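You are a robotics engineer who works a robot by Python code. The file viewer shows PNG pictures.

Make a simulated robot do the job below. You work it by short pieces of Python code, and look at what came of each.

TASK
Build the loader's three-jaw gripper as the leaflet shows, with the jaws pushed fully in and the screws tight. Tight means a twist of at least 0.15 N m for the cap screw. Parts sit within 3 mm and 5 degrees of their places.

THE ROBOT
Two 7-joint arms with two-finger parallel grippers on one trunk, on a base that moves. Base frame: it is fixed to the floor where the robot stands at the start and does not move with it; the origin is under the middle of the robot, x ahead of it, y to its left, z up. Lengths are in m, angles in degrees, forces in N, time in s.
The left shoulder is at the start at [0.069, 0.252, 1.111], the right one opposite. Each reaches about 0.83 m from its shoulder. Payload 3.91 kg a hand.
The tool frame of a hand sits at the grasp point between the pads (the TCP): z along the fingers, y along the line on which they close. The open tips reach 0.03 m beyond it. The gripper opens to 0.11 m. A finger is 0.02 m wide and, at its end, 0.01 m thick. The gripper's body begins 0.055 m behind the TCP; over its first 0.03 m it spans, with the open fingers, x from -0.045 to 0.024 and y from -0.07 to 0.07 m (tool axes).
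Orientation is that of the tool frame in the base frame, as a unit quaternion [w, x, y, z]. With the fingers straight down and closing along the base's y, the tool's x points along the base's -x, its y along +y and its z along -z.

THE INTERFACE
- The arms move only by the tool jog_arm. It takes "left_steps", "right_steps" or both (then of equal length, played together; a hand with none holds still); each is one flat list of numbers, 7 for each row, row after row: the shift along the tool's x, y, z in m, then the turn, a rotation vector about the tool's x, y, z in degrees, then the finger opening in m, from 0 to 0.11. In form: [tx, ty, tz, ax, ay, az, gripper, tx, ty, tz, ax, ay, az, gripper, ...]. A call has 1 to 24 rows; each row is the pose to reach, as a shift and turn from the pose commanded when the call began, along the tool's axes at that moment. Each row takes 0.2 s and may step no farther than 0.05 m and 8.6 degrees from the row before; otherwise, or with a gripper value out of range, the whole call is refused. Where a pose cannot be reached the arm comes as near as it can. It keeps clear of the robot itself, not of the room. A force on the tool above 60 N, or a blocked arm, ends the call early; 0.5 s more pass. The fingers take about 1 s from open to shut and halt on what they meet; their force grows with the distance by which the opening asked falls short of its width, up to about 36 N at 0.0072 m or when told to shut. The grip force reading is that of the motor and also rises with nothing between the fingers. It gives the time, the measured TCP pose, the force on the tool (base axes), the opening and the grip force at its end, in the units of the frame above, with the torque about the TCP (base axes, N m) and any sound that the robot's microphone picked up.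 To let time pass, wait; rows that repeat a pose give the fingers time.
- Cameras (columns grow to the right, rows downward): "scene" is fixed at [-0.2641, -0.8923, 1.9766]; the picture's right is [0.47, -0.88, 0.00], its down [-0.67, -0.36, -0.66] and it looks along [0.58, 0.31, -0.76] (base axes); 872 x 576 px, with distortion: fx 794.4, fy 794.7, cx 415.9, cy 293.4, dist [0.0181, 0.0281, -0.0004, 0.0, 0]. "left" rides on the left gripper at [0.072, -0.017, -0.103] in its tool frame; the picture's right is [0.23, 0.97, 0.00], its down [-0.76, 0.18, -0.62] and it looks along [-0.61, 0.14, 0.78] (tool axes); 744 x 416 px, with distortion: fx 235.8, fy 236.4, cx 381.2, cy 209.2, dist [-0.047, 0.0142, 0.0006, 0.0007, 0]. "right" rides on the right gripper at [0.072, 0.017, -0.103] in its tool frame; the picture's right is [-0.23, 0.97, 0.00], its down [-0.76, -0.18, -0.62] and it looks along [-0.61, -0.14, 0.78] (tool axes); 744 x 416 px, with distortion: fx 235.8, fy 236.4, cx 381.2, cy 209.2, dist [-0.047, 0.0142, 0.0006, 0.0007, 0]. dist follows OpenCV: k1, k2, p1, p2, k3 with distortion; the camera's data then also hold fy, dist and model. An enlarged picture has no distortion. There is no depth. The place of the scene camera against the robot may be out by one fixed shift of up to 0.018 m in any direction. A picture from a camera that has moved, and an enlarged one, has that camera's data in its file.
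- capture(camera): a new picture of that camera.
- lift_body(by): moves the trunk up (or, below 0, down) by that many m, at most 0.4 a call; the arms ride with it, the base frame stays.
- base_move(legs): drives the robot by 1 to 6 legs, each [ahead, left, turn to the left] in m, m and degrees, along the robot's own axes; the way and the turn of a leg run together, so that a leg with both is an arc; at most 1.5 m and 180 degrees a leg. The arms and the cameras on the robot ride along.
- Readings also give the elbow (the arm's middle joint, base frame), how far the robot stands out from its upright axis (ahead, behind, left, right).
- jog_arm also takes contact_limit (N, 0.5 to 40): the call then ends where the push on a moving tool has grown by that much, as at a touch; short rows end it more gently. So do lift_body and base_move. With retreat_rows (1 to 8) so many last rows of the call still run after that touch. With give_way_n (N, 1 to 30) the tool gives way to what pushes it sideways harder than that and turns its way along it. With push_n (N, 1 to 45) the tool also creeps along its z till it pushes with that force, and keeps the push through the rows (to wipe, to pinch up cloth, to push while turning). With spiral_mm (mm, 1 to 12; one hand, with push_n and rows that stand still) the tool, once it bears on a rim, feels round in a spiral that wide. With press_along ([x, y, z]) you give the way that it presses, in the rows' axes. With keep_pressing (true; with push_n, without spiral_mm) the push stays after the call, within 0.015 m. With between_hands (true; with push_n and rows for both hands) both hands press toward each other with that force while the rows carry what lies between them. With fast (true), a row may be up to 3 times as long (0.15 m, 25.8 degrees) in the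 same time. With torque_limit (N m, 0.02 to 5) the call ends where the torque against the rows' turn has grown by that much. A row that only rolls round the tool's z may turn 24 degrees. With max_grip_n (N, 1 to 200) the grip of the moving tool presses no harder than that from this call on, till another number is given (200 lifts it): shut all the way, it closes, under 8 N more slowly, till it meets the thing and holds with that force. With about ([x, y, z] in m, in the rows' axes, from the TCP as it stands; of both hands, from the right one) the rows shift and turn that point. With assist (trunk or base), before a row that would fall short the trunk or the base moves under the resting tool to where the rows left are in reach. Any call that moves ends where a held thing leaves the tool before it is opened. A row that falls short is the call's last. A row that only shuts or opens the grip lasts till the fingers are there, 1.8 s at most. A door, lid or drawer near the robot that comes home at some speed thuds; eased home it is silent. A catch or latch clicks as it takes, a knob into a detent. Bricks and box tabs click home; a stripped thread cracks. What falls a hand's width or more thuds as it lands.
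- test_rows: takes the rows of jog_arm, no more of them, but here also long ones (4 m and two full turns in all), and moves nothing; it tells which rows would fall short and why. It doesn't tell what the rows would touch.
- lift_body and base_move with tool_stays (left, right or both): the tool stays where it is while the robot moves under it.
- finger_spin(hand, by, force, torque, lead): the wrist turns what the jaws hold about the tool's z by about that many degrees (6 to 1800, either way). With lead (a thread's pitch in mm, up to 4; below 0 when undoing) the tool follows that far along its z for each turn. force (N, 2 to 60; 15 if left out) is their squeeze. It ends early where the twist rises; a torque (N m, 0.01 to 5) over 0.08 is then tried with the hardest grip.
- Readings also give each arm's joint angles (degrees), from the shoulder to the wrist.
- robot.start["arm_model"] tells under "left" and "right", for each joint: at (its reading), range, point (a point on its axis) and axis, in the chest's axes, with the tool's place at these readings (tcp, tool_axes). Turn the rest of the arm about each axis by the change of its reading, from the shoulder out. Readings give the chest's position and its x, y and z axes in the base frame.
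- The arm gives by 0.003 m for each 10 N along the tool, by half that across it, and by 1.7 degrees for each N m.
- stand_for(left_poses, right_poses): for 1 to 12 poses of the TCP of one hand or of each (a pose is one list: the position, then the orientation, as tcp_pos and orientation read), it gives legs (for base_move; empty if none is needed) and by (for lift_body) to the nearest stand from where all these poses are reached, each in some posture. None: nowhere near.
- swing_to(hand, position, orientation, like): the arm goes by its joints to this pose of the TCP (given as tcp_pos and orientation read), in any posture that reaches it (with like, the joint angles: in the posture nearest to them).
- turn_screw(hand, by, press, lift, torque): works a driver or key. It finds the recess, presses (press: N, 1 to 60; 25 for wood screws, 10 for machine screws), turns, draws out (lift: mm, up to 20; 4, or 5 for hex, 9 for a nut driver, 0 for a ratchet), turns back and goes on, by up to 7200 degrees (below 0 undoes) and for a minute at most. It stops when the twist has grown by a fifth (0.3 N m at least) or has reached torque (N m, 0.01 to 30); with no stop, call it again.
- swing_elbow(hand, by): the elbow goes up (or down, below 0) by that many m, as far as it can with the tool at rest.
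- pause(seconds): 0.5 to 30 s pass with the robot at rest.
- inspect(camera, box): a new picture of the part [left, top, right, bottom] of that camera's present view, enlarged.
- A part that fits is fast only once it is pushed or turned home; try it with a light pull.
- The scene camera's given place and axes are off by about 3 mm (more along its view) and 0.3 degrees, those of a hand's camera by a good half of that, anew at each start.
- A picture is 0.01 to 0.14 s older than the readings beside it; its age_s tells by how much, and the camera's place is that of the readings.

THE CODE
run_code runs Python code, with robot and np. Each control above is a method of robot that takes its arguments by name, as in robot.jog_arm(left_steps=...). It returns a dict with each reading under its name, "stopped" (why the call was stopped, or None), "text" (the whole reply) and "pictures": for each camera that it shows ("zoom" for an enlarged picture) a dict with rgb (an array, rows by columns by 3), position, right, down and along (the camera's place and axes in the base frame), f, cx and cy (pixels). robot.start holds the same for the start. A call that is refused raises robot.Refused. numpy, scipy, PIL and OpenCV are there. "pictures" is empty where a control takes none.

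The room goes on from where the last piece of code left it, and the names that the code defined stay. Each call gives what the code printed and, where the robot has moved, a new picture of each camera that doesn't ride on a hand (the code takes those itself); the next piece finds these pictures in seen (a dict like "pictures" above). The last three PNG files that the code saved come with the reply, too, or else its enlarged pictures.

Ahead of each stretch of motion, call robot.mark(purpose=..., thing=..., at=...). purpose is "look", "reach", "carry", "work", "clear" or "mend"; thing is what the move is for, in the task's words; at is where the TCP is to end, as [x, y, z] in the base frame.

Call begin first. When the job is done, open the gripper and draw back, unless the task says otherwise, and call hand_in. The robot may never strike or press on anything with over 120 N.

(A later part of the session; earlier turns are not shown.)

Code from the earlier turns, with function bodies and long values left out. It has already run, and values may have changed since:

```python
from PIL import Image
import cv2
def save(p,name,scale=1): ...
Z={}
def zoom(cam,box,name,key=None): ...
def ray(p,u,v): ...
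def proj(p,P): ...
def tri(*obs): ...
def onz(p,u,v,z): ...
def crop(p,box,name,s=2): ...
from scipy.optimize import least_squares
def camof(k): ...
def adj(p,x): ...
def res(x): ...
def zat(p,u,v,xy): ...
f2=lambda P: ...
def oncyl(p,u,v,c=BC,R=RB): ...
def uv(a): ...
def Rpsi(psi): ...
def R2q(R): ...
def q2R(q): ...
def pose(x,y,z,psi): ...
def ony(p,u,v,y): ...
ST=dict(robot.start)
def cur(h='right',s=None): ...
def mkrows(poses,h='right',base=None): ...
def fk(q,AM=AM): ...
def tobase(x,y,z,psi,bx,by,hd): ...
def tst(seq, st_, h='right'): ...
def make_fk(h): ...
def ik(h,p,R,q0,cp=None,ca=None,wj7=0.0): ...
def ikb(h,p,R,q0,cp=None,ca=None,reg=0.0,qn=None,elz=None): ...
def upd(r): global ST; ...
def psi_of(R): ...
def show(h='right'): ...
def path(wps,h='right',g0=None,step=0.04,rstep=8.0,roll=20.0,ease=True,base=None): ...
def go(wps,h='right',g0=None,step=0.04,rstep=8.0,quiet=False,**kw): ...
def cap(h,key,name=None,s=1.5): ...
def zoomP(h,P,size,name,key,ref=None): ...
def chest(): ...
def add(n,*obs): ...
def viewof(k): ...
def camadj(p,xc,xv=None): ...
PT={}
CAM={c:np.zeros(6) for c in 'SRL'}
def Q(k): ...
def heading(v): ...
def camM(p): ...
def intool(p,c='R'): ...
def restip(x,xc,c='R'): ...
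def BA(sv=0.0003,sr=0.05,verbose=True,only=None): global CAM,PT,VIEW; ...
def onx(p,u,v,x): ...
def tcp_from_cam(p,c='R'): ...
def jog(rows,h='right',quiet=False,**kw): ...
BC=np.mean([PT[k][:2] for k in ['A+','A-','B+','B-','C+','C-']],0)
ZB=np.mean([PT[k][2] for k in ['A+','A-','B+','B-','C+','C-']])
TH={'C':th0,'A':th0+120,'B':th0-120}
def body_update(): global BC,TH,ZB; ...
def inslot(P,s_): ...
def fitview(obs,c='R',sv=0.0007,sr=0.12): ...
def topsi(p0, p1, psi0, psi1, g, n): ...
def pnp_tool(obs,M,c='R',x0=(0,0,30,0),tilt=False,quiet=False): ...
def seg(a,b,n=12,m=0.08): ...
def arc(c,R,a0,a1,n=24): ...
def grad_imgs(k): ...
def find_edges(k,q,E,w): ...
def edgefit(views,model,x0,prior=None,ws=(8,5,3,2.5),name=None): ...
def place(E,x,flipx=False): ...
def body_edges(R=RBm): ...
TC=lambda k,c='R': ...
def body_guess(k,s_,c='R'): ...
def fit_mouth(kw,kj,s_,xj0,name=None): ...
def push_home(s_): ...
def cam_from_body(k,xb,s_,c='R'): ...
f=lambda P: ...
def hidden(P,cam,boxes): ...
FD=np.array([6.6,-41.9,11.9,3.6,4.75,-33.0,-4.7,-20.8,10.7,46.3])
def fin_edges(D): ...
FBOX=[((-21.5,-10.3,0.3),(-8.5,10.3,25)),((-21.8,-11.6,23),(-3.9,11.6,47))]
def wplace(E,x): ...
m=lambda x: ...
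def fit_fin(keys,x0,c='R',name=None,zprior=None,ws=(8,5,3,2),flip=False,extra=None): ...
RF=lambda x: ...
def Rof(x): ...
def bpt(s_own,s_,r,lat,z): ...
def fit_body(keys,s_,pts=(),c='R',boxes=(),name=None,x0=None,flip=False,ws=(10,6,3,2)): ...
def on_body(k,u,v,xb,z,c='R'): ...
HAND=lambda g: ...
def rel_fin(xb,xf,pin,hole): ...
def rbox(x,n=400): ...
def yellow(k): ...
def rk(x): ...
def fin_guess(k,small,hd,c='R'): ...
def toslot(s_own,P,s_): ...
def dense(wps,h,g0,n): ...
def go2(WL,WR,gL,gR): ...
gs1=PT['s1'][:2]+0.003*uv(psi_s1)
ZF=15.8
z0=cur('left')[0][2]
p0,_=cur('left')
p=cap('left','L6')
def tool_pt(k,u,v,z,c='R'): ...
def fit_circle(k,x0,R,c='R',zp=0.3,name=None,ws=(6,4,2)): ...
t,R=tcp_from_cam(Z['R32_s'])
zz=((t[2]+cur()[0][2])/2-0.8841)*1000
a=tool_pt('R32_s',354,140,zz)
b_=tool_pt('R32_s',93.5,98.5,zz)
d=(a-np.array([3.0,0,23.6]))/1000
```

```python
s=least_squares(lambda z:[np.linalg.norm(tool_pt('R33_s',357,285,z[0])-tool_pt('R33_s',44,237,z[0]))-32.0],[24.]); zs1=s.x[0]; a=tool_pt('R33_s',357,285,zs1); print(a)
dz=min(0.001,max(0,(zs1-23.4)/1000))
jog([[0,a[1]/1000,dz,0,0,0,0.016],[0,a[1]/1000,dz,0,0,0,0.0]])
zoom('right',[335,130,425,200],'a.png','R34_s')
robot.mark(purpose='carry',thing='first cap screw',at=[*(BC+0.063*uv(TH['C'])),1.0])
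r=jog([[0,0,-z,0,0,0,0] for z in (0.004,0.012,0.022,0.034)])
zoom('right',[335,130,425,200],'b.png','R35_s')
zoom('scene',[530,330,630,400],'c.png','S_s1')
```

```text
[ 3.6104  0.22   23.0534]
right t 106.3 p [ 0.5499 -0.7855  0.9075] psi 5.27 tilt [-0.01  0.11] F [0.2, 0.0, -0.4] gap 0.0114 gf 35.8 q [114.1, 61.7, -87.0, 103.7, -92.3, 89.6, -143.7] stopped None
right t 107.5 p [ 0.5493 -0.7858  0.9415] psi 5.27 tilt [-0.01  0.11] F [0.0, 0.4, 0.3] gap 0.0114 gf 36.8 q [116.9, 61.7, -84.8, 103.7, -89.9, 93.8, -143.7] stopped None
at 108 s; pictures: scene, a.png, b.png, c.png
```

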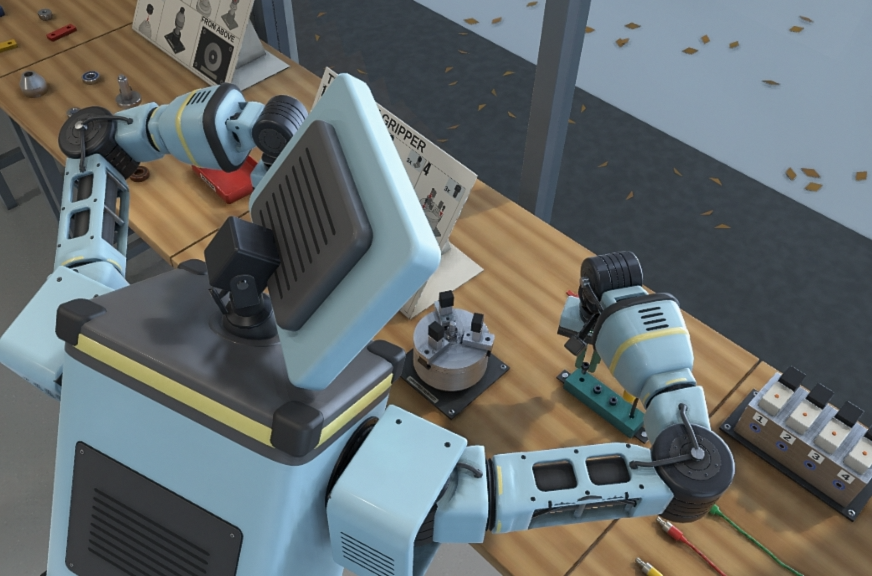

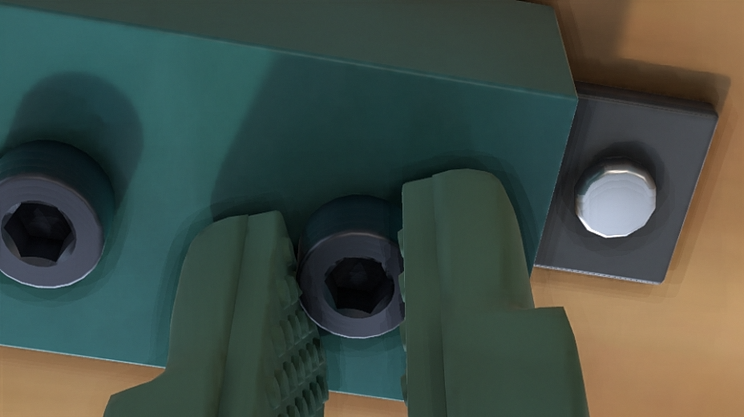

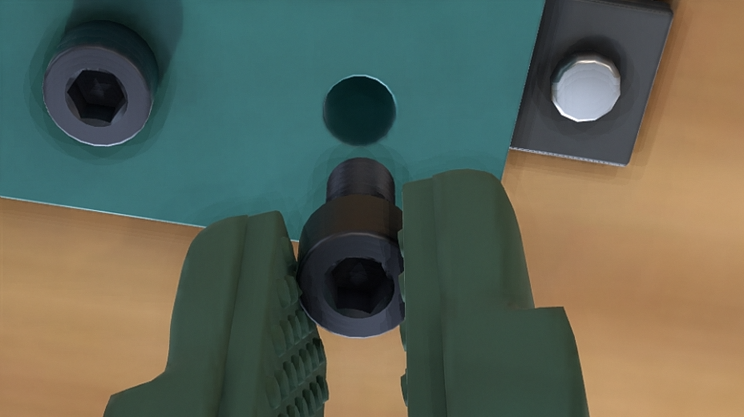

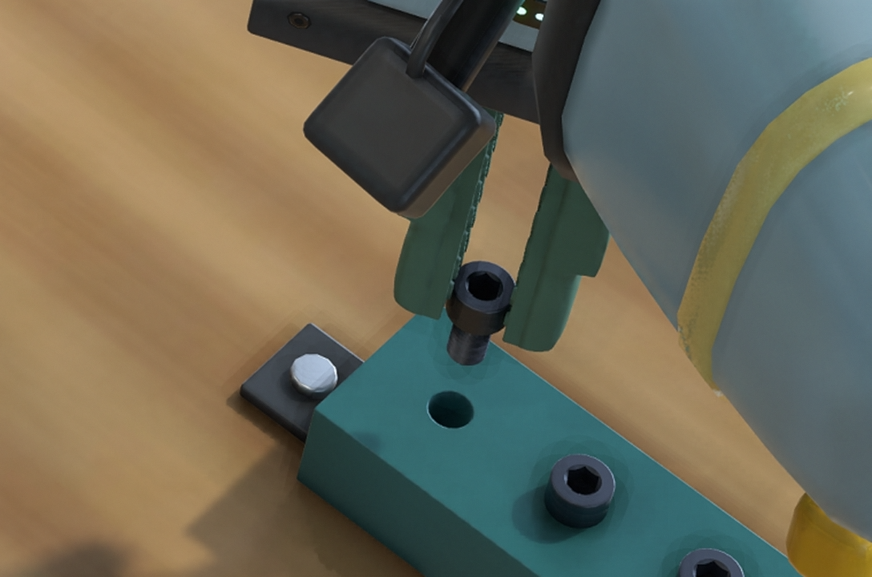

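```python
qr=camadj(Z['R35_s'],CAM['R']); top,e_=tri((qr,357,285),(Q('S_s1'),484,285)); tip=zat(Q('S_s1'),466.5,349,top[:2]); print(top,e_,tip,(top-tip)*1000)
sh=tool_pt('R35_s',357,285,zs1); print(sh)
SL=24.0
tp=BC+(0.0603+sh[0]/1000)*uv(TH['C']); zh=ZB+(ZF+4+SL+sh[2])/1000; print(tp,zh)
p0,_=cur()
W=[((0.552,-0.765,0.985),8,0),((0.56,-0.66,1.05),24,0),((0.545,-0.55,1.06),39,0),((*(tp+0.004*uv(TH['C'])),1.045),TH['C'],0),((*(tp+0.001*uv(TH['C'])),zh+0.012),TH['C'],0),((*tp,zh+0.003),TH['C'],0),((*tp,zh),TH['C'],0),((*tp,zh),TH['C'],0)]
print(robot.test_rows(right_steps=mkrows([(np.array(a),Rpsi(b),c) for a,b,c in W]))['text'])
go(W,g0=0,step=0.03); print(ST['chest position'])
zoom('right',[335,90,435,200],'a.png','R36_f')
zoom('right',[220,10,520,220],'b.png','R36_wide')
p=cap('left','L7'); zoomP('left',[*(BC+0.06*uv(TH['C'])),0.965],70,'c.png','L7_h',p)
```

```text
[ 0.5471 -0.7844  0.9195] [np.float64(0.1), np.float64(0.1)] [ 0.5472 -0.7846  0.8974] [-0.0243  0.1856 22.0225]
[ 3.6104  0.22   23.0534]
[ 0.5256 -0.5264] 1.0071756179272835
every row is in reach
right t 111.1 p [ 0.5258 -0.5266  1.0071] psi 42.35 tilt [ 0.26 -0.02] F [0.5, 0.0, -0.2] gap 0.0114 gf 35.7 q [122.6, 27.4, -82.4, 103.5, -83.8, 98.1, -146.1] stopped None
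[0.103, -0.4335, 1.1301]
at 111 s; pictures: scene, a.png, b.png, c.png
```

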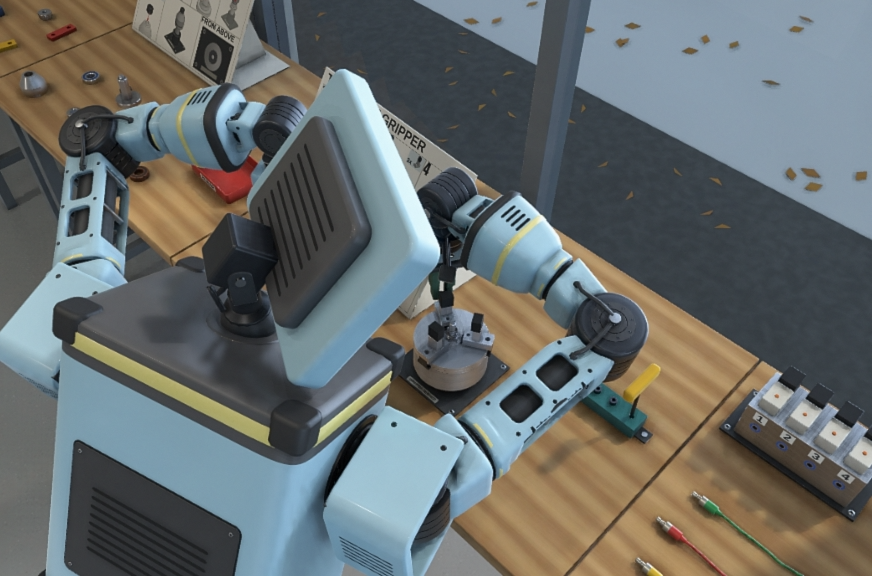

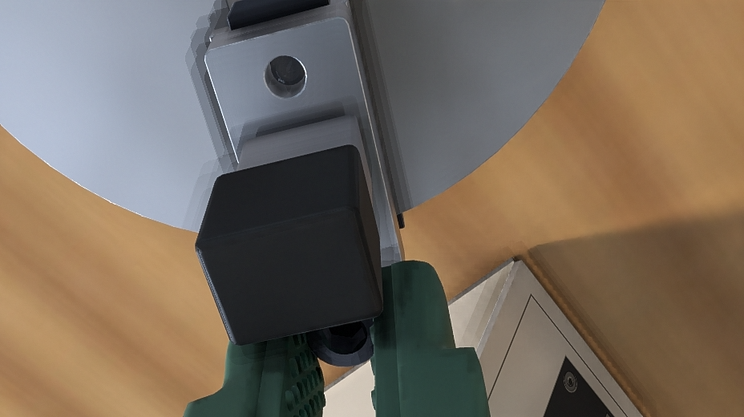

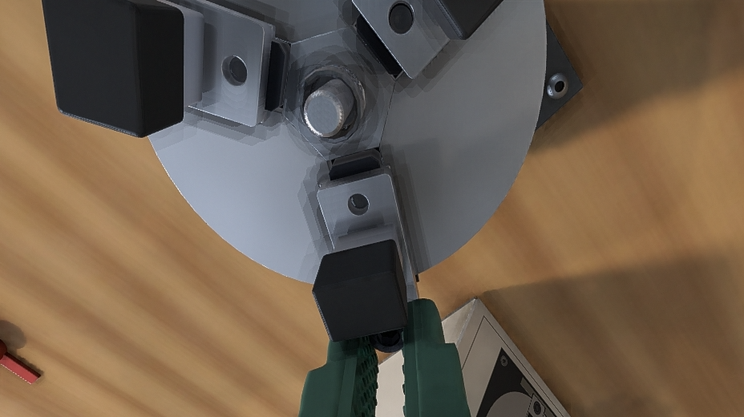

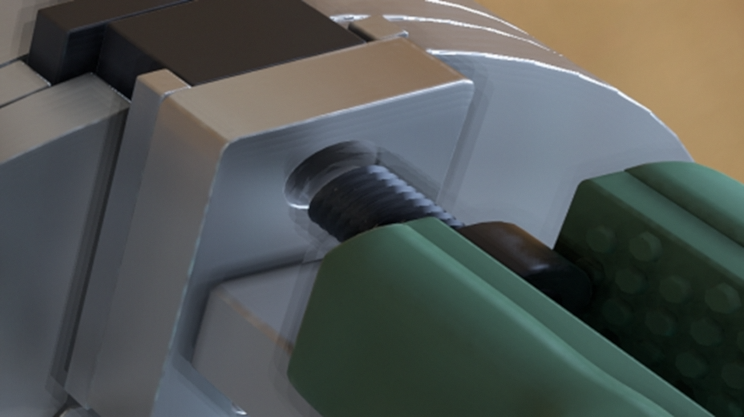

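```python
def hole_in_tool(kw,kf,s_,pts,name=None):
    xb=fit_body([kw,kf],s_,pts,boxes=HAND(14),ws=(8,5,3,2))
    P=place(np.array([[*bpt(s_,s_,27.0,0,ZF),1,0,0]]),xb)[0,:3]*1000
    E=fin_edges(FD); cam=(TC(kf)[1]['position']*1000-P)*[1,1,-1]; E=E[~hidden(E[:,:3],cam,FBOX)&(E[:,0]>-22)]
    x=edgefit([TC(kf)],lambda x:place(E,[x[0],x[1],P[2],x[2]]),[P[0],P[1],xb[3]],ws=(7,4,3,2),name=name)
    sm=on_body(kf,*proj(TC(kf)[1],np.array([x[0],x[1],P[2]])/1000)[0],xb,ZF)
    yaw=(x[2]+xb[3])/2
    big=np.array([x[0]-33*np.cos(np.radians(yaw)),x[1]-33*np.sin(np.radians(yaw)),P[2]]); print('small in body',sm,'yaws',x[2],xb[3],'big hole in tool',big); return xb,big
xb,big=hole_in_tool('R36_wide','R36_f','C',[('R36_wide',235,70.5,bpt('C','B',26.7,0.35,ZF)),('R36_wide',401.5,19,bpt('C','A',26.8,-0.1,ZF))],'a.png')
print('offset',big[:2]-sh[:2],'tip above hole',big[2]-sh[2]-22)
```

```text
fit [65.79 -1.56 66.22 -0.03 -0.   -0.02] n 168 med|r| 0.12
  pts res [ 0.7  0.  -0.3  0.2]
fit [39.39 -1.9   0.48] n 46 med|r| 0.33
small in body [-26.4071  -0.3508  15.8   ] yaws 0.48102319186755726 -0.030665497027064583 big hole in tool [ 6.3856 -2.0311 50.4129]
offset [ 2.7752 -2.2511] tip above hole 5.3594778765999
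at 111 s; pictures: a.png
```

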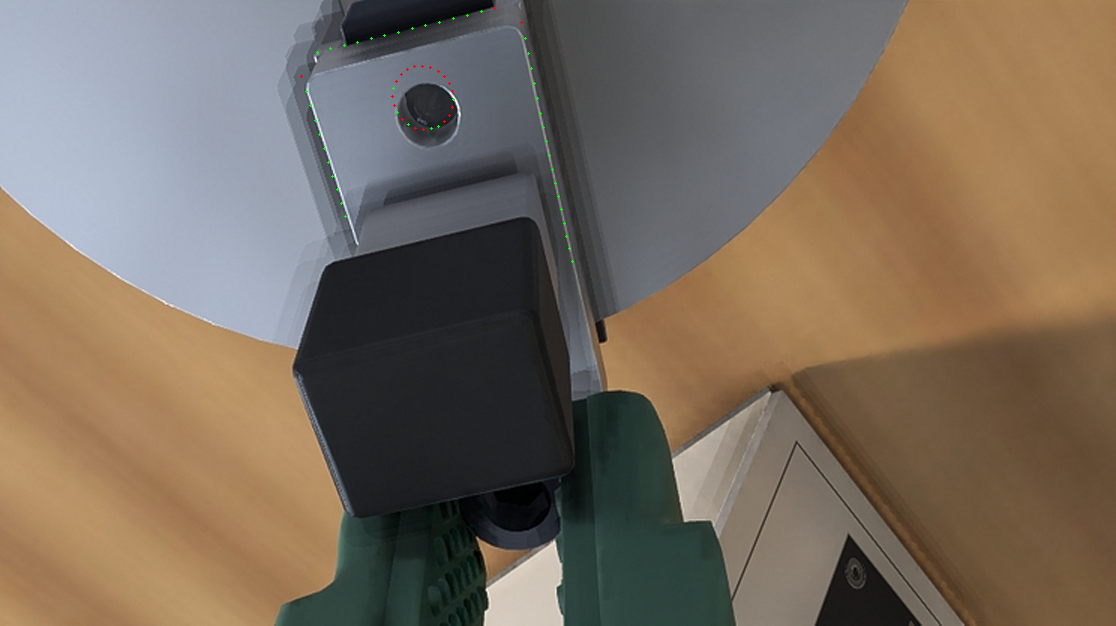

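```python
def hole2(kf,xb,u,v,name=None):
    sm=on_body(kf,u,v,xb,ZF); P=place(np.array([[*sm,1,0,0]]),xb)[0,:3]*1000
    E=fin_edges(FD); cam=(TC(kf)[1]['position']*1000-P)*[1,1,-1]; E=E[~hidden(E[:,:3],cam,FBOX)&(E[:,0]>-25)]
    x=edgefit([TC(kf)],lambda x:place(E,[x[0],x[1],P[2],x[2]]),[P[0],P[1],xb[3]],ws=(3,2),name=name)
    yaw=(x[2]+xb[3])/2; m=(x[:2]+P[:2])/2
    big=np.array([m[0]-33*np.cos(np.radians(yaw)),m[1]-33*np.sin(np.radians(yaw)),P[2]]); print('small in body',sm,'picked',P,'yaws',x[2],xb[3],'big hole in tool',big); return big
big=hole2('R36_f',xb,285.5,76.5,'a.png'); print('offset',big[:2]-sh[:2],'tip above hole',big[2]-sh[2]-22)
# left-camera check: place its view so that the hole matches, then project the predicted tip
q,t,Rw=cam_from_body('R36_f',xb,'C'); Hw=t+Rw@big/1000; Tw=t+Rw@(sh+[0,0,22])/1000
ql=camadj(Z['L7_h'],CAM['L']); off=np.array([333,174])-proj(ql,Hw)[0]; print('L offset',off)
im=np.ascontiguousarray(Z['L7_h']['rgb']).astype(np.uint8).copy()
for c_,R_,col in [(Hw,0.0044,(0,255,0)),(Tw,0.004,(255,0,0)),(Tw+[0,0,0.014],0.0065,(255,255,0)),(Tw+[0,0,0.022],0.0065,(255,255,0))]:
    for P in proj(ql,arc(c_,R_,0,350,36)[:,:3])+off: cv2.circle(im,(int(P[0]),int(P[1])),1,col,-1)
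Image.fromarray(im).save('b.png')
```

```text
fit [37.55 -1.9   0.08] n 69 med|r| 0.15
small in body [-28.2727  -0.2201  15.8   ] picked [37.5198 -1.7697 50.4125] yaws 0.08137164843349293 -0.030665497027064583 big hole in tool [ 4.5332 -1.8512 50.4125]
offset [ 0.9228 -2.0712] tip above hole 5.359134970833946
L offset [24.6725  2.1924]
at 111 s; pictures: a.png, b.png
```

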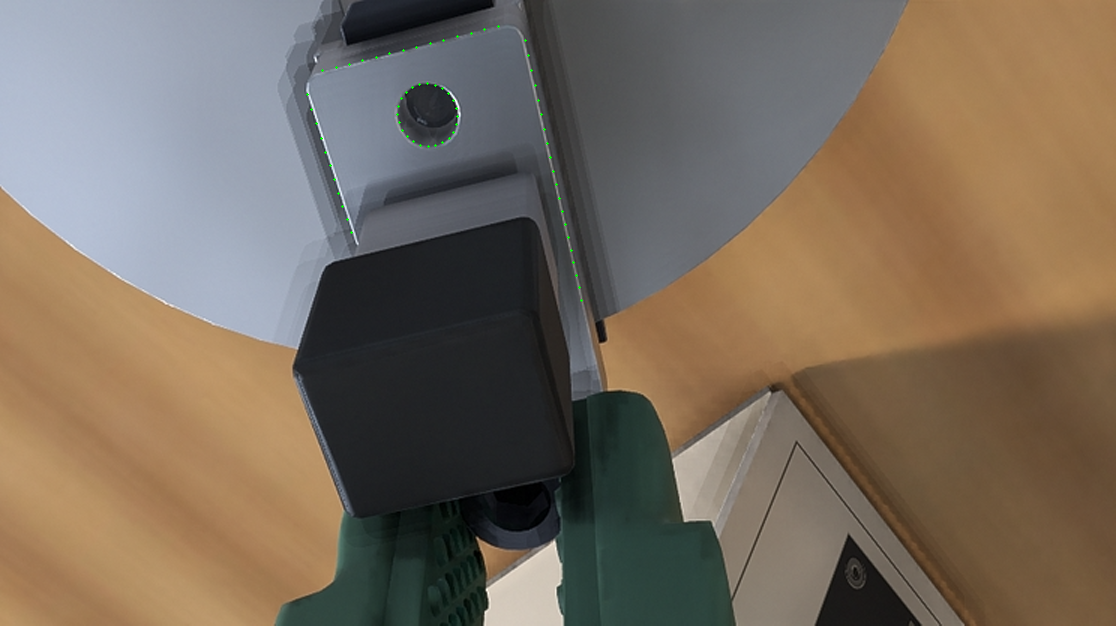

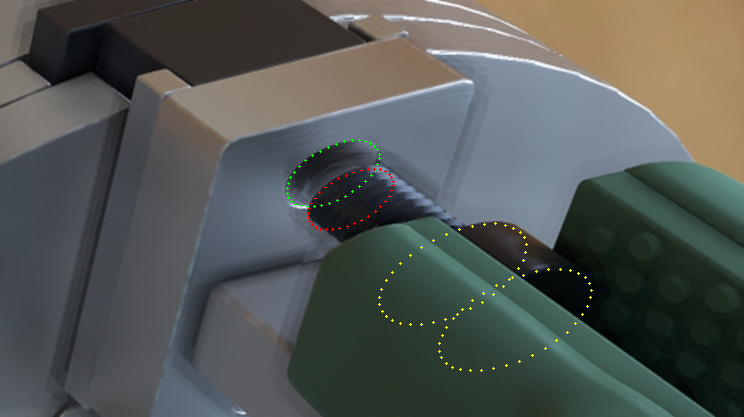

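```python
z0=cur()[0][2]; o_=(big[:2]-sh[:2])/1000
r=jog([[o_[0],o_[1],z,0,0,0,0] for z in (0.001,0.0025,0.004,0.0055,0.007,0.009,0.012,0.015,0.017,0.019,0.021)],contact_limit=5); print('sank',z0-cur()[0][2],ST['chest position'])
zoom('right',[335,90,435,200],'a.png','R37_f')
zoom('right',[220,10,520,220],'b.png','R37_wide')
p=cap('left','L8'); zoomP('left',[*(BC+0.06*uv(TH['C'])),0.965],70,'c.png','L8_h',p)
```

```text
right t 113.7 p [ 0.5264 -0.5276  0.9923] psi 42.45 tilt [-0.02 -0.26] F [1.4, -0.7, -0.5] gap 0.0114 gf 36.4 q [121.3, 27.5, -83.2, 104.0, -85.5, 97.3, -146.0] stopped stopped in row 10 (right hand): the force on the tool changed by as much as was asked; the commanded pose now lies on the row's line, as far along as the tool got
sank 0.014800000000000146 [0.103, -0.4336, 1.13]
at 114 s; pictures: scene, a.png, b.png, c.png
```

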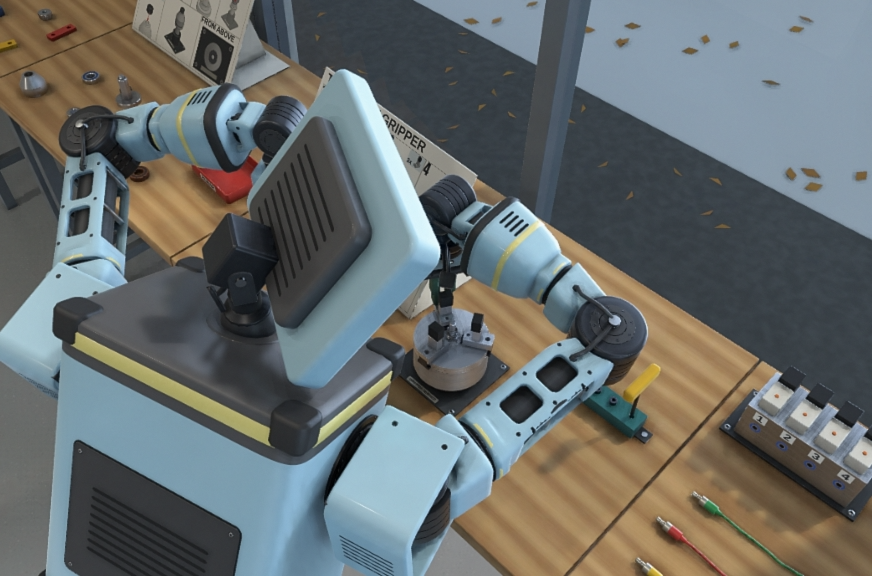

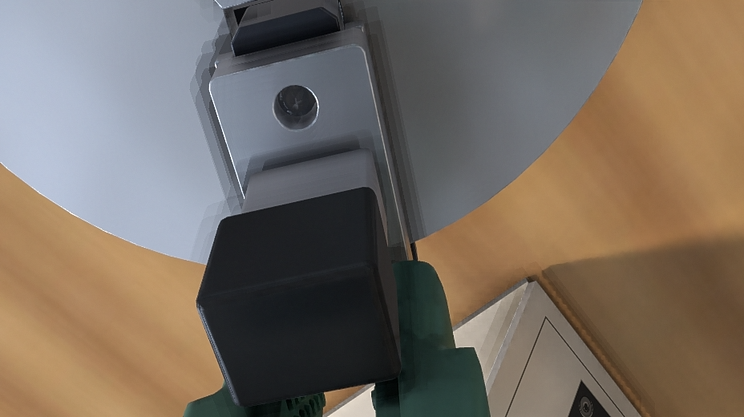

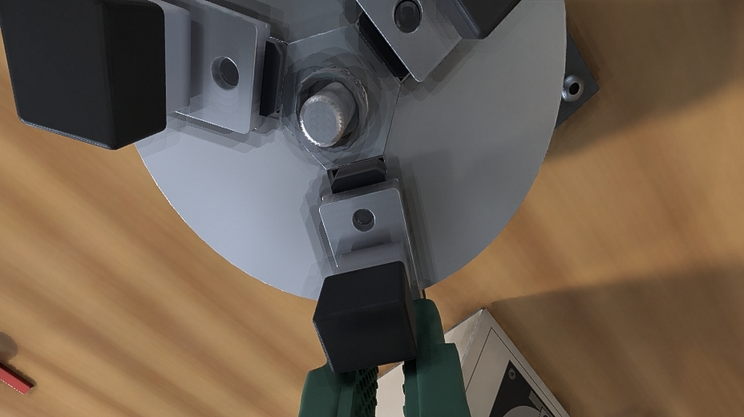

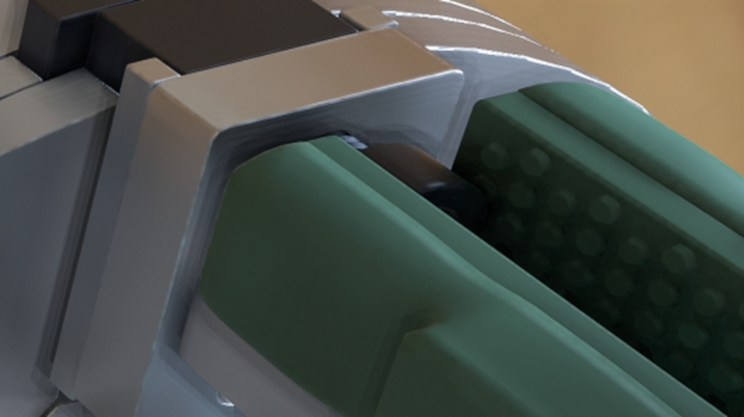

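```python
def release_screw():
    jog([[0,0,0,0,0,0,0.021],[-0.003,0,-0.004,0,0,0,0.024]],quiet=True)
robot.mark(purpose='clear',thing='first cap screw',at=[*(tp+0.006*uv(TH['C'])),1.045])
release_screw()
p0,_=cur(); psi_s2=-107.4; gs2=PT['s2'][:2]+0.003*uv(psi_s2)
W=[((*(p0[:2]+0.004*uv(TH['C'])),1.045),TH['C'],0.025),((0.55,-0.60,1.06),10,0.026),((0.55,-0.74,1.03),-70,0.026),((gs2[0]+0.003,gs2[1]+0.012,0.975),psi_s2,0.026),((*gs2,0.95),psi_s2,0.026),((*gs2,0.944),psi_s2,0.026),((*gs2,0.943),psi_s2,0.026)]
print(robot.test_rows(right_steps=mkrows([(np.array(a),Rpsi(b),c) for a,b,c in W]))['text'])
robot.mark(purpose='reach',thing='second cap screw',at=[*gs2,0.9075])
go(W,g0=0.024,step=0.03,rstep=8.4); print(ST['chest position'])
zoom('right',[325,105,435,205],'a.png','R38_s')
p=cap('left','L9'); zoomP('left',[*(BC+0.06*uv(TH['C'])),0.965],70,'b.png','L9_h',p)
```

```text
every row is in reach
right t 120.1 p [ 0.5391 -0.8186  0.9412] psi -107.41 tilt [0.12 0.23] F [-0.8, -0.3, 0.4] gap 0.026 gf 0.1 q [117.3, 66.4, -87.9, 104.0, -89.7, 91.6, -35.5] stopped None
[0.1025, -0.4341, 1.1327]
at 120 s; pictures: scene, a.png, b.png
```

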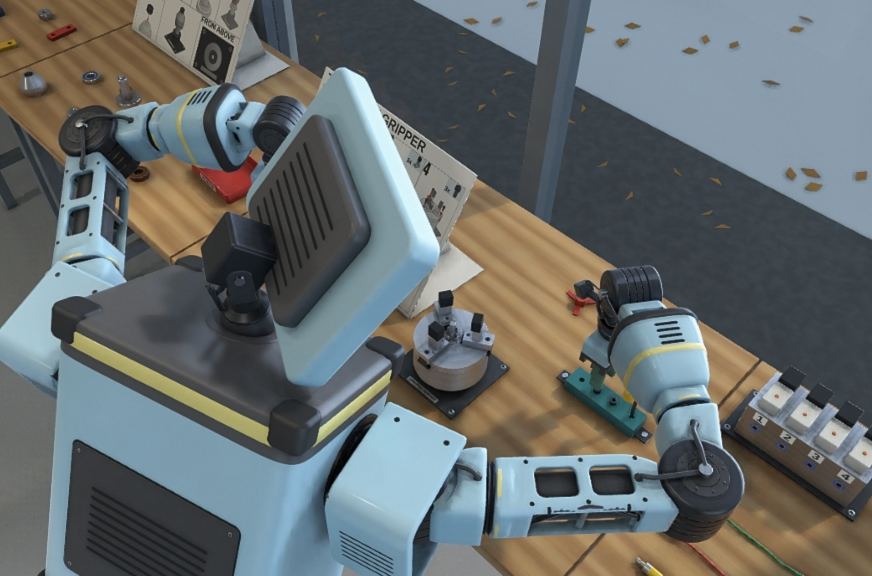

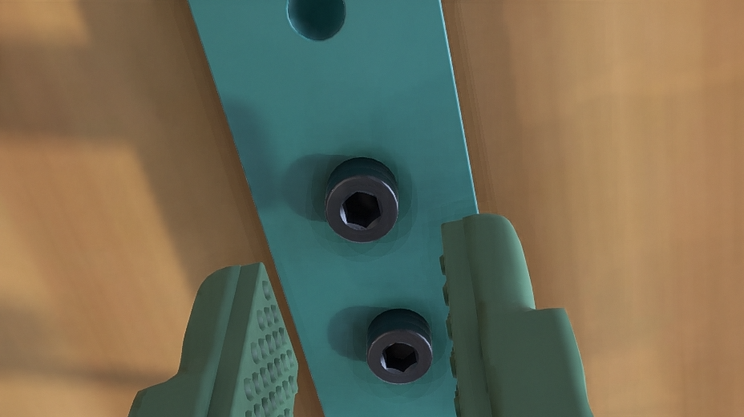

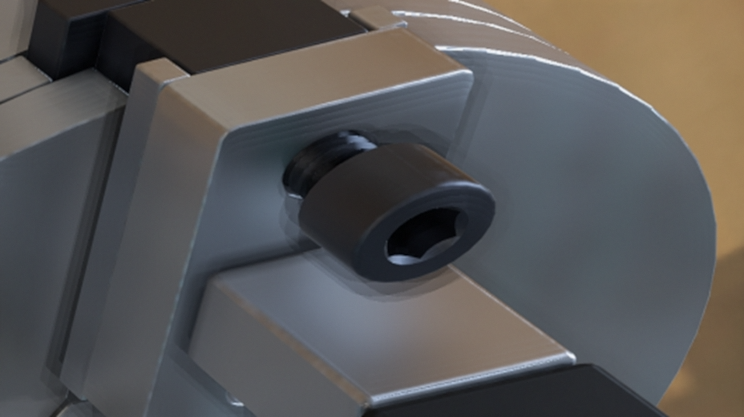

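```python
s=least_squares(lambda z:[np.linalg.norm(tool_pt('R38_s',361.5,209,z[0])-tool_pt('R38_s',399.5,357,z[0]))-32.0],[58.]); 
t,R=tcp_from_cam(Z['R38_s']); zz=((t[2]+cur()[0][2])/2-0.8841)*1000; print(s.x,zz); zz=(zz+s.x[0])/2
a=tool_pt('R38_s',361.5,209,zz); d=(a-np.array([3.3,0,23.4]))/1000; print(a,d)
r=jog([[d[0],d[1],d[2]*f_,0,0,0,g] for f_,g in [(0.4,0.026),(0.7,0.025),(0.9,0.024),(1,0.023),(1,0.022)]],contact_limit=6)
zoom('right',[325,105,435,205],'a.png','R39_s')
```

```text
[56.436] 56.98512605904072
[ 3.0139 -0.4057 56.7106] [-0.0003 -0.0004  0.0333]
right t 122.2 p [ 0.5362 -0.8175  0.9082] psi -107.41 tilt [0.12 0.23] F [0.1, -0.3, -0.4] gap 0.0224 gf 0.0 q [115.4, 66.5, -91.4, 104.1, -91.6, 86.8, -35.5] stopped None
at 122 s; pictures: scene, a.png
```

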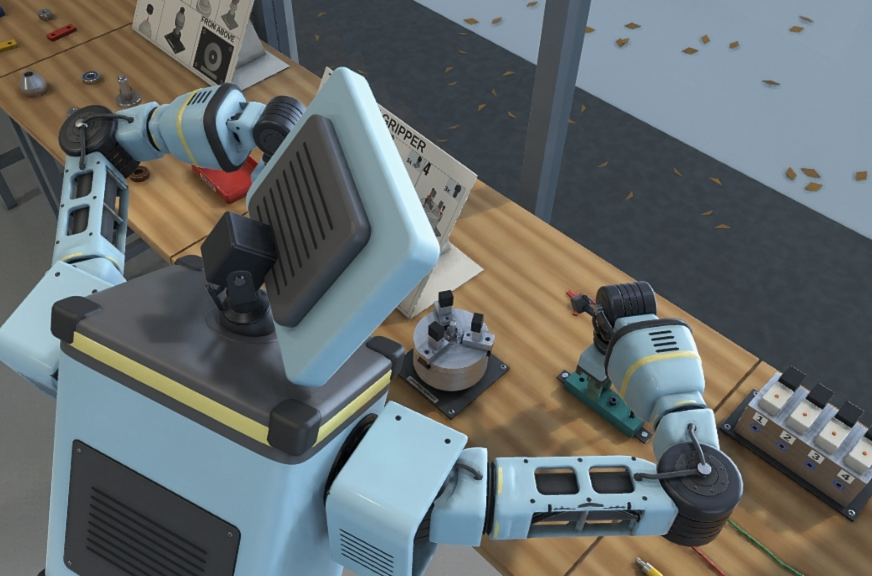

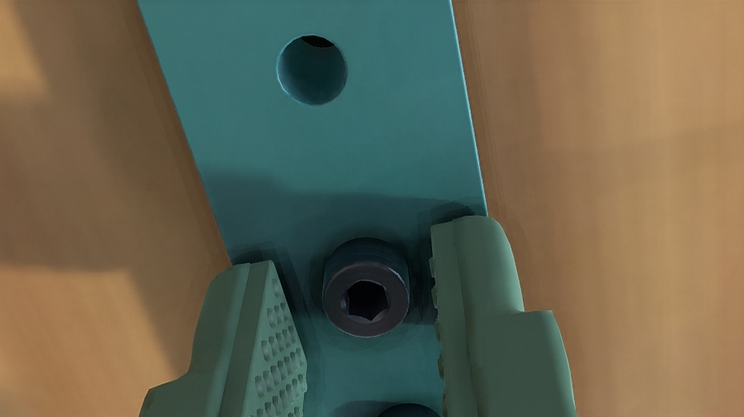

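```python
s=least_squares(lambda z:[np.linalg.norm((tool_pt('R39_s',366,299.5,z[0])-tool_pt('R39_s',312,70,z[0]+8))[:2])-32.0],[24.]); zs2=s.x[0]; print(zs2, (cur()[0][2]+tcp_from_cam(Z['R39_s'])[0][2])*500-884.1)
zs2=float(np.clip(zs2,22.8,24.2)); a=tool_pt('R39_s',366,299.5,zs2); print(a)
jog([[0,a[1]/1000,0,0,0,0,0.016],[0,a[1]/1000,0,0,0,0,0.0]])
zoom('right',[325,105,435,205],'a.png','R40_s')
tp=BC+(0.0598+a[0]/1000)*uv(TH['B'])+0.0004*uv(TH['B']+90); zh=ZB+(ZF+4+22+zs2)/1000
robot.mark(purpose='carry',thing='second cap screw',at=[*tp,zh-0.014])
p0,R0=cur(); ps=psi_of(R0)
W=[((p0[0],p0[1],p0[2]+0.004),R0,0),((p0[0],p0[1],p0[2]+0.012),R0,0),((p0[0],p0[1],p0[2]+0.024),R0,0),((p0[0]-0.002,p0[1]+0.015,0.965),-105,0),((0.515,-0.72,1.015),-88,0),((*(tp+0.018*uv(TH['B'])),1.022),TH['B'],0),((*(tp+0.002*uv(TH['B'])),zh+0.010),TH['B'],0),((*tp,zh+0.003),TH['B'],0),((*tp,zh),TH['B'],0),((*tp,zh),TH['B'],0)]
go(W,g0=0,step=0.03); print(ST['chest position'])
zoom('right',[335,90,435,200],'a.png','R41_f')
zoom('right',[220,10,520,220],'b.png','R41_wide')
zoom('scene',[440,295,540,362],'c.png','S_sB')
```

```text
24.509252130470724 24.02765476444131
[ 3.6231  0.8687 24.2   ]
right t 123.2 p [ 0.5366 -0.8198  0.9068] psi -107.41 tilt [0.12 0.23] F [-0.8, -0.3, -0.2] gap 0.0114 gf 36.3 q [115.3, 66.3, -91.4, 103.8, -91.7, 86.7, -35.7] stopped None
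right t 126.7 p [ 0.4947 -0.6302  1.0076] psi -77.34 tilt [0.16 0.02] F [1.2, -0.2, -0.4] gap 0.0114 gf 35.9 q [126.8, 46.3, -85.7, 116.6, -80.0, 96.5, -32.1] stopped None
[0.1026, -0.4349, 1.1282]
at 127 s; pictures: scene, a.png, b.png, c.png
```

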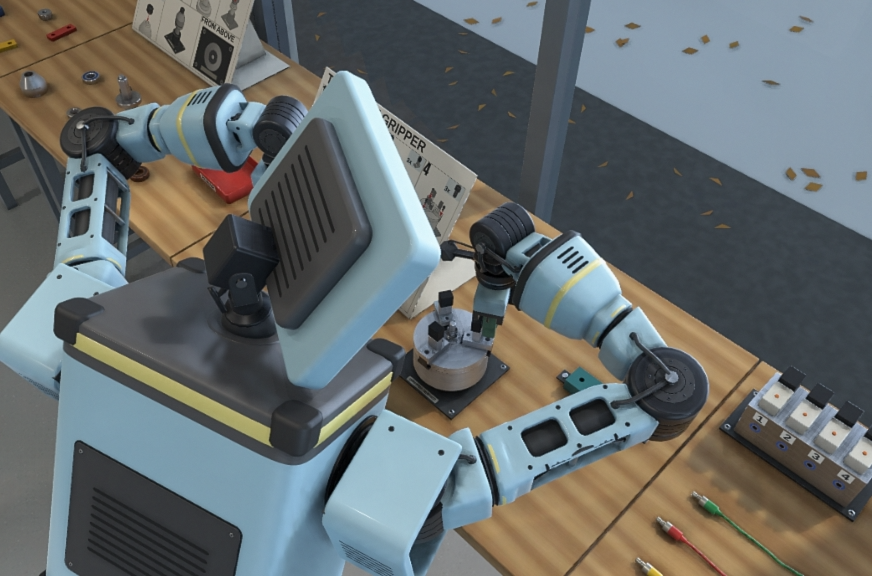

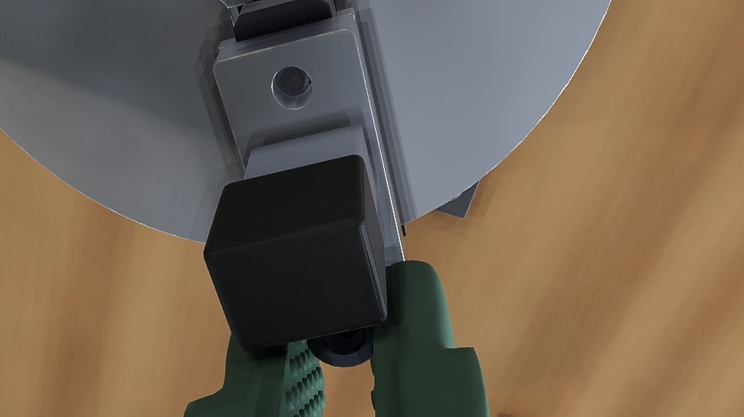

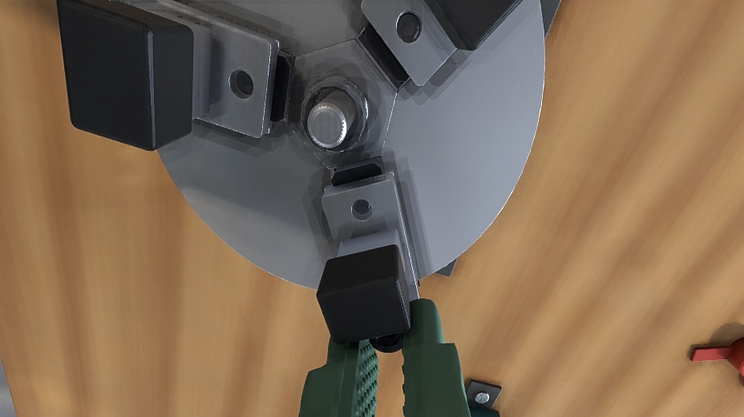

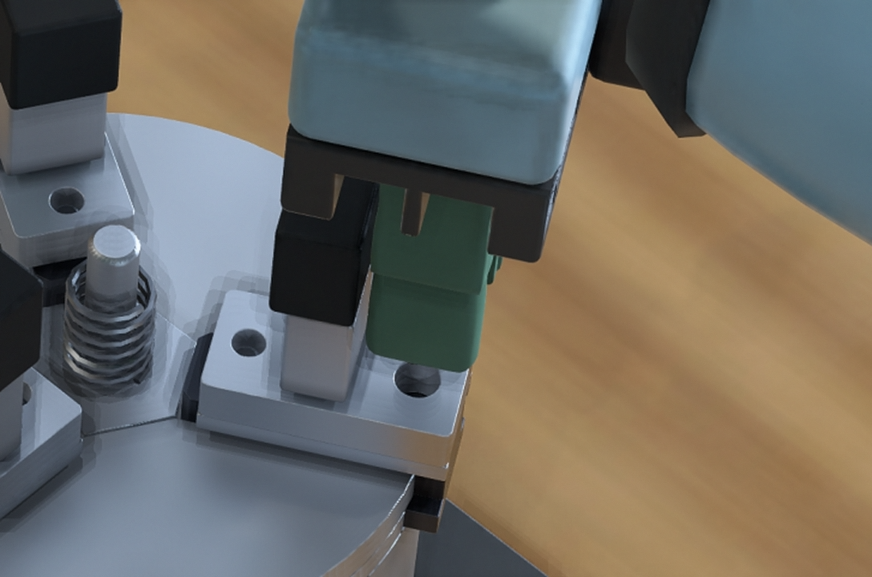

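```python
xs=fit_circle('R40_s',a,6.5,ws=(5,3,2),name='b.png'); sh=np.array([xs[0],xs[1],zs2]); print(sh)
xb=fit_body(['R41_wide','R41_f'],'B',[('R41_wide',241.5,84,bpt('B','A',26.8,-0.1,ZF)),('R41_wide',408.5,27,bpt('B','C',28.2,-0.2,ZF))],boxes=HAND(14),ws=(8,5,3,2))
big=hole2('R41_f',xb,292,87.5,'a.png'); print('offset',big[:2]-sh[:2],'tip above hole',big[2]-sh[2]-22)
```

```text
fit [3.07 0.  ] n 26 med|r| 0.28
[ 3.0694  0.0023 24.2   ]
fit [62.48 -1.57 68.02 -0.91 -0.    0.  ] n 172 med|r| 0.12
  pts res [ 0.8  0.  -1.6  2.4]
fit [35.2  -1.45  0.41] n 63 med|r| 0.23
small in body [-27.3572  -0.3065  15.8   ] picked [35.1185 -1.4431 52.2251] yaws 0.4070447472129855 -0.907074071092517 big hole in tool [ 2.1606 -1.3011 52.2251]
offset [-0.9088 -1.3034] tip above hole 6.025089532949128
at 127 s; pictures: b.png, a.png
```

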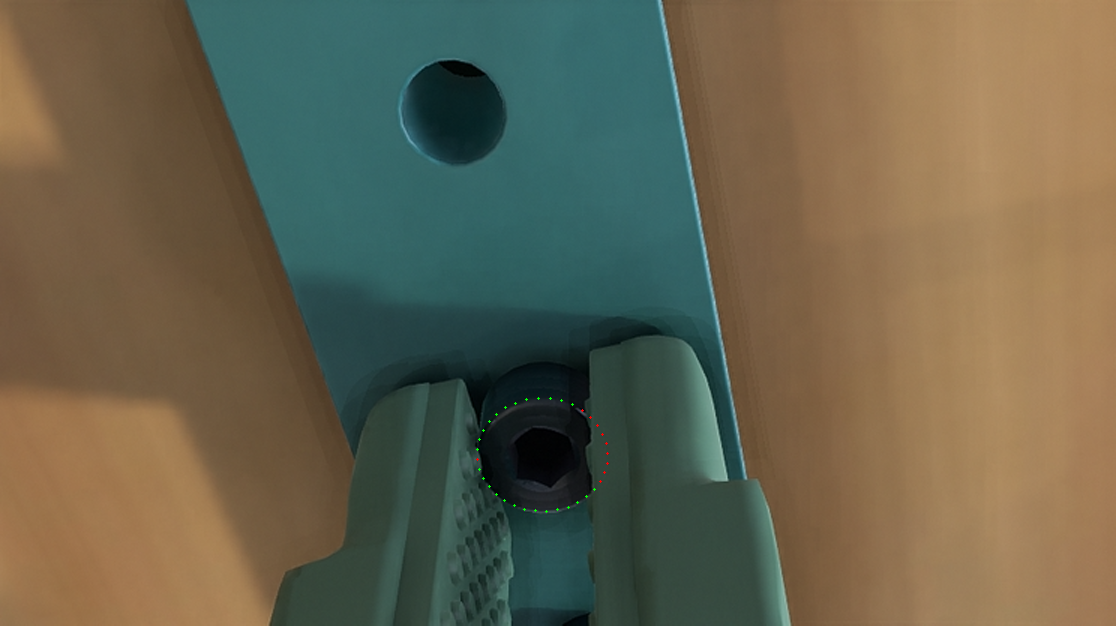

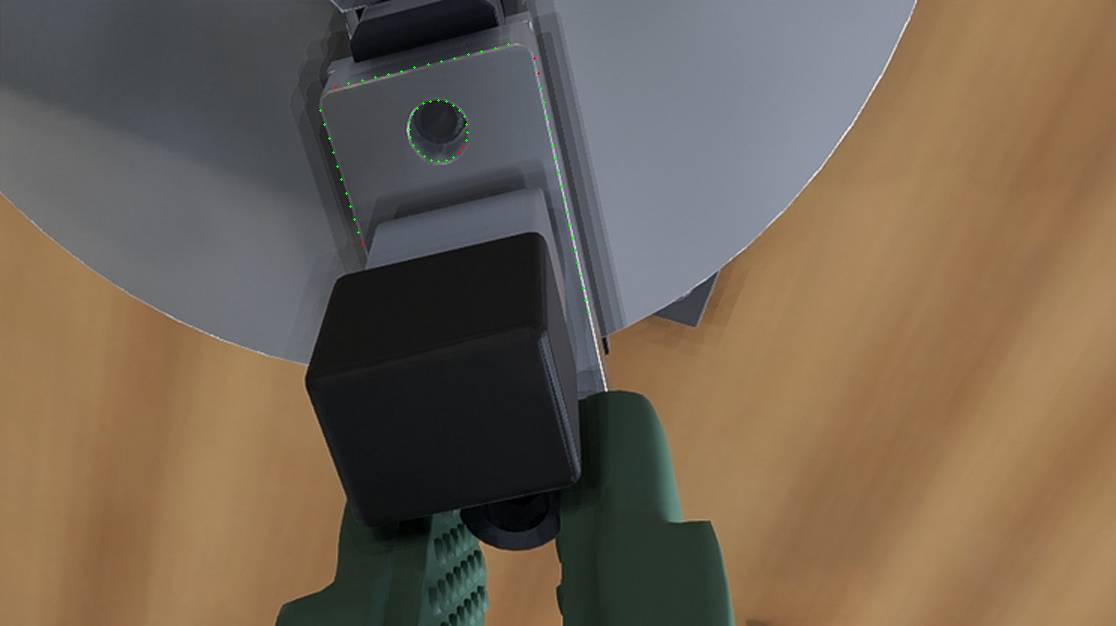

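```python
z0=cur()[0][2]; o_=np.array([-0.0009,-0.00145])
r=jog([[o_[0],o_[1],z,0,0,0,0] for z in (0.001,0.003,0.0045,0.006,0.008,0.010,0.013,0.016,0.018,0.020,0.022)],contact_limit=5); print('sank',z0-cur()[0][2],ST['chest position'])
zoom('scene',[440,295,540,362],'c.png','S_sB2')
```

```text
right t 129.3 p [ 0.4936 -0.6329  0.9916] psi -77.34 tilt [ 0.18 -0.14] F [0.5, -0.2, 0.1] gap 0.0114 gf 36.0 q [125.0, 47.0, -86.3, 117.6, -82.0, 95.2, -32.0] stopped stopped in row 11 (right hand): the force on the tool changed by as much as was asked; the commanded pose now lies on the row's line, as far along as the tool got
sank 0.016000000000000014 [0.1026, -0.4349, 1.1282]
at 129 s; pictures: scene, c.png
```

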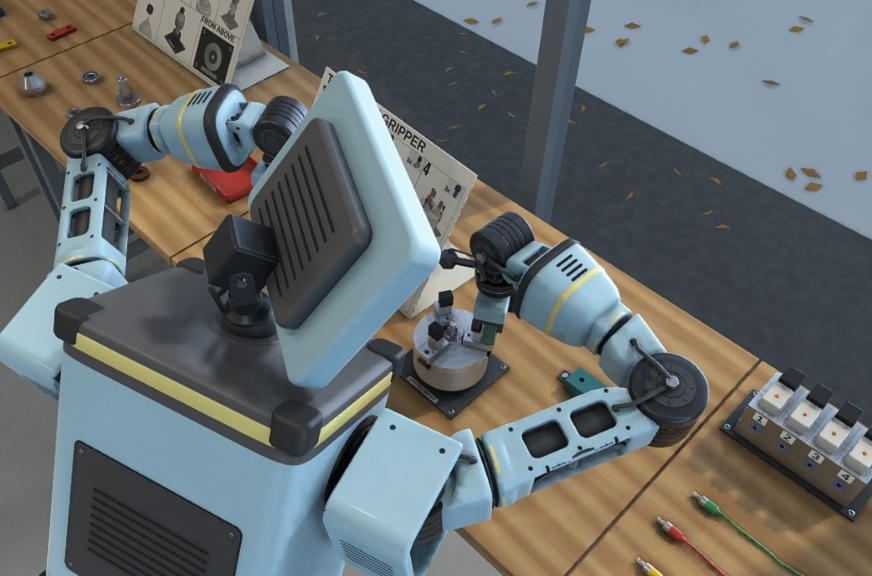

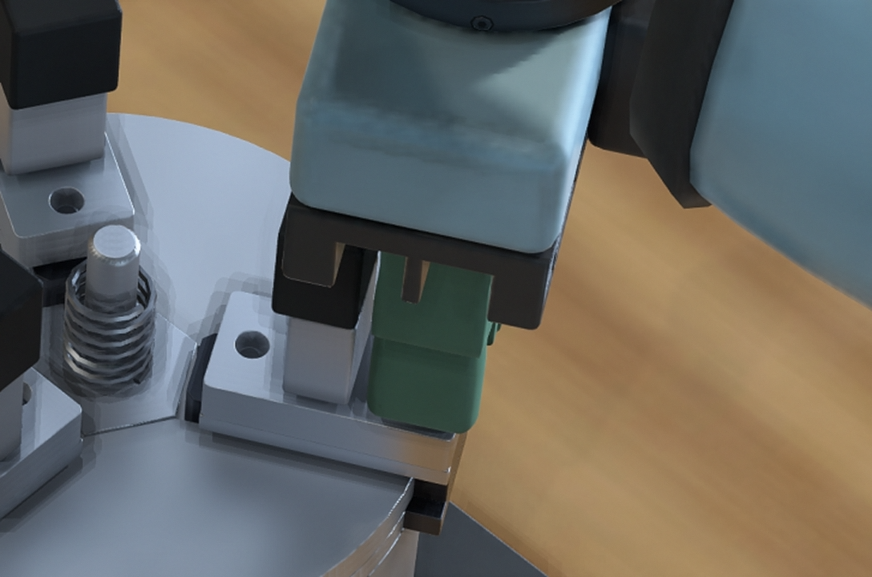

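```python
robot.mark(purpose='clear',thing='second cap screw',at=[*(tp+0.012*uv(TH['B'])),1.02])
release_screw()
p0,_=cur(); psi_s3=-287.4; gs3=PT['s3'][:2]+0.004*uv(psi_s3)
W=[((*(p0[:2]+0.008*uv(TH['B'])),1.02),TH['B'],0.025),((0.51,-0.69,1.04),-115,0.026),((0.525,-0.76,1.04),-200,0.026),((0.531,-0.815,1.02),-275,0.026),((*(gs3+0.004*uv(psi_s3)),0.98),psi_s3,0.026),((*gs3,0.95),psi_s3,0.026),((*gs3,0.944),psi_s3,0.026),((*gs3,0.943),psi_s3,0.026)]
print(robot.test_rows(right_steps=mkrows([(np.array(a),Rpsi(b),c) for a,b,c in W]))['text'])
robot.mark(purpose='reach',thing='third cap screw',at=[*gs3,0.9075])
go(W,g0=0.024,step=0.03,rstep=8.4); print(ST['chest position'])
zoom('right',[325,105,435,205],'a.png','R42_s')
cap('right','R42','b.png')
zoom('scene',[575,330,695,440],'c.png','S_k')
```

```text
right hand would fall short: row 4, 5, 6, 7, 8 (row 4: joint 7 at its end (1 is at the shoulder); short by 0.011 m and 52.0 degrees; another posture of the arm reaches the last pose; with assist the robot looks for a place from which the rows are in reach)
right t 138.1 p [ 0.5286 -0.8399  0.9414] psi 72.75 tilt [-0.04  0.25] F [0.1, 0.3, -0.5] gap 0.0252 gf 0.0 q [124.0, 69.7, -96.5, 104.7, -88.0, 88.9, 141.6] stopped None
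[0.1002, -0.4338, 1.1335]
at 138 s; pictures: scene, a.png, b.png, c.png
```

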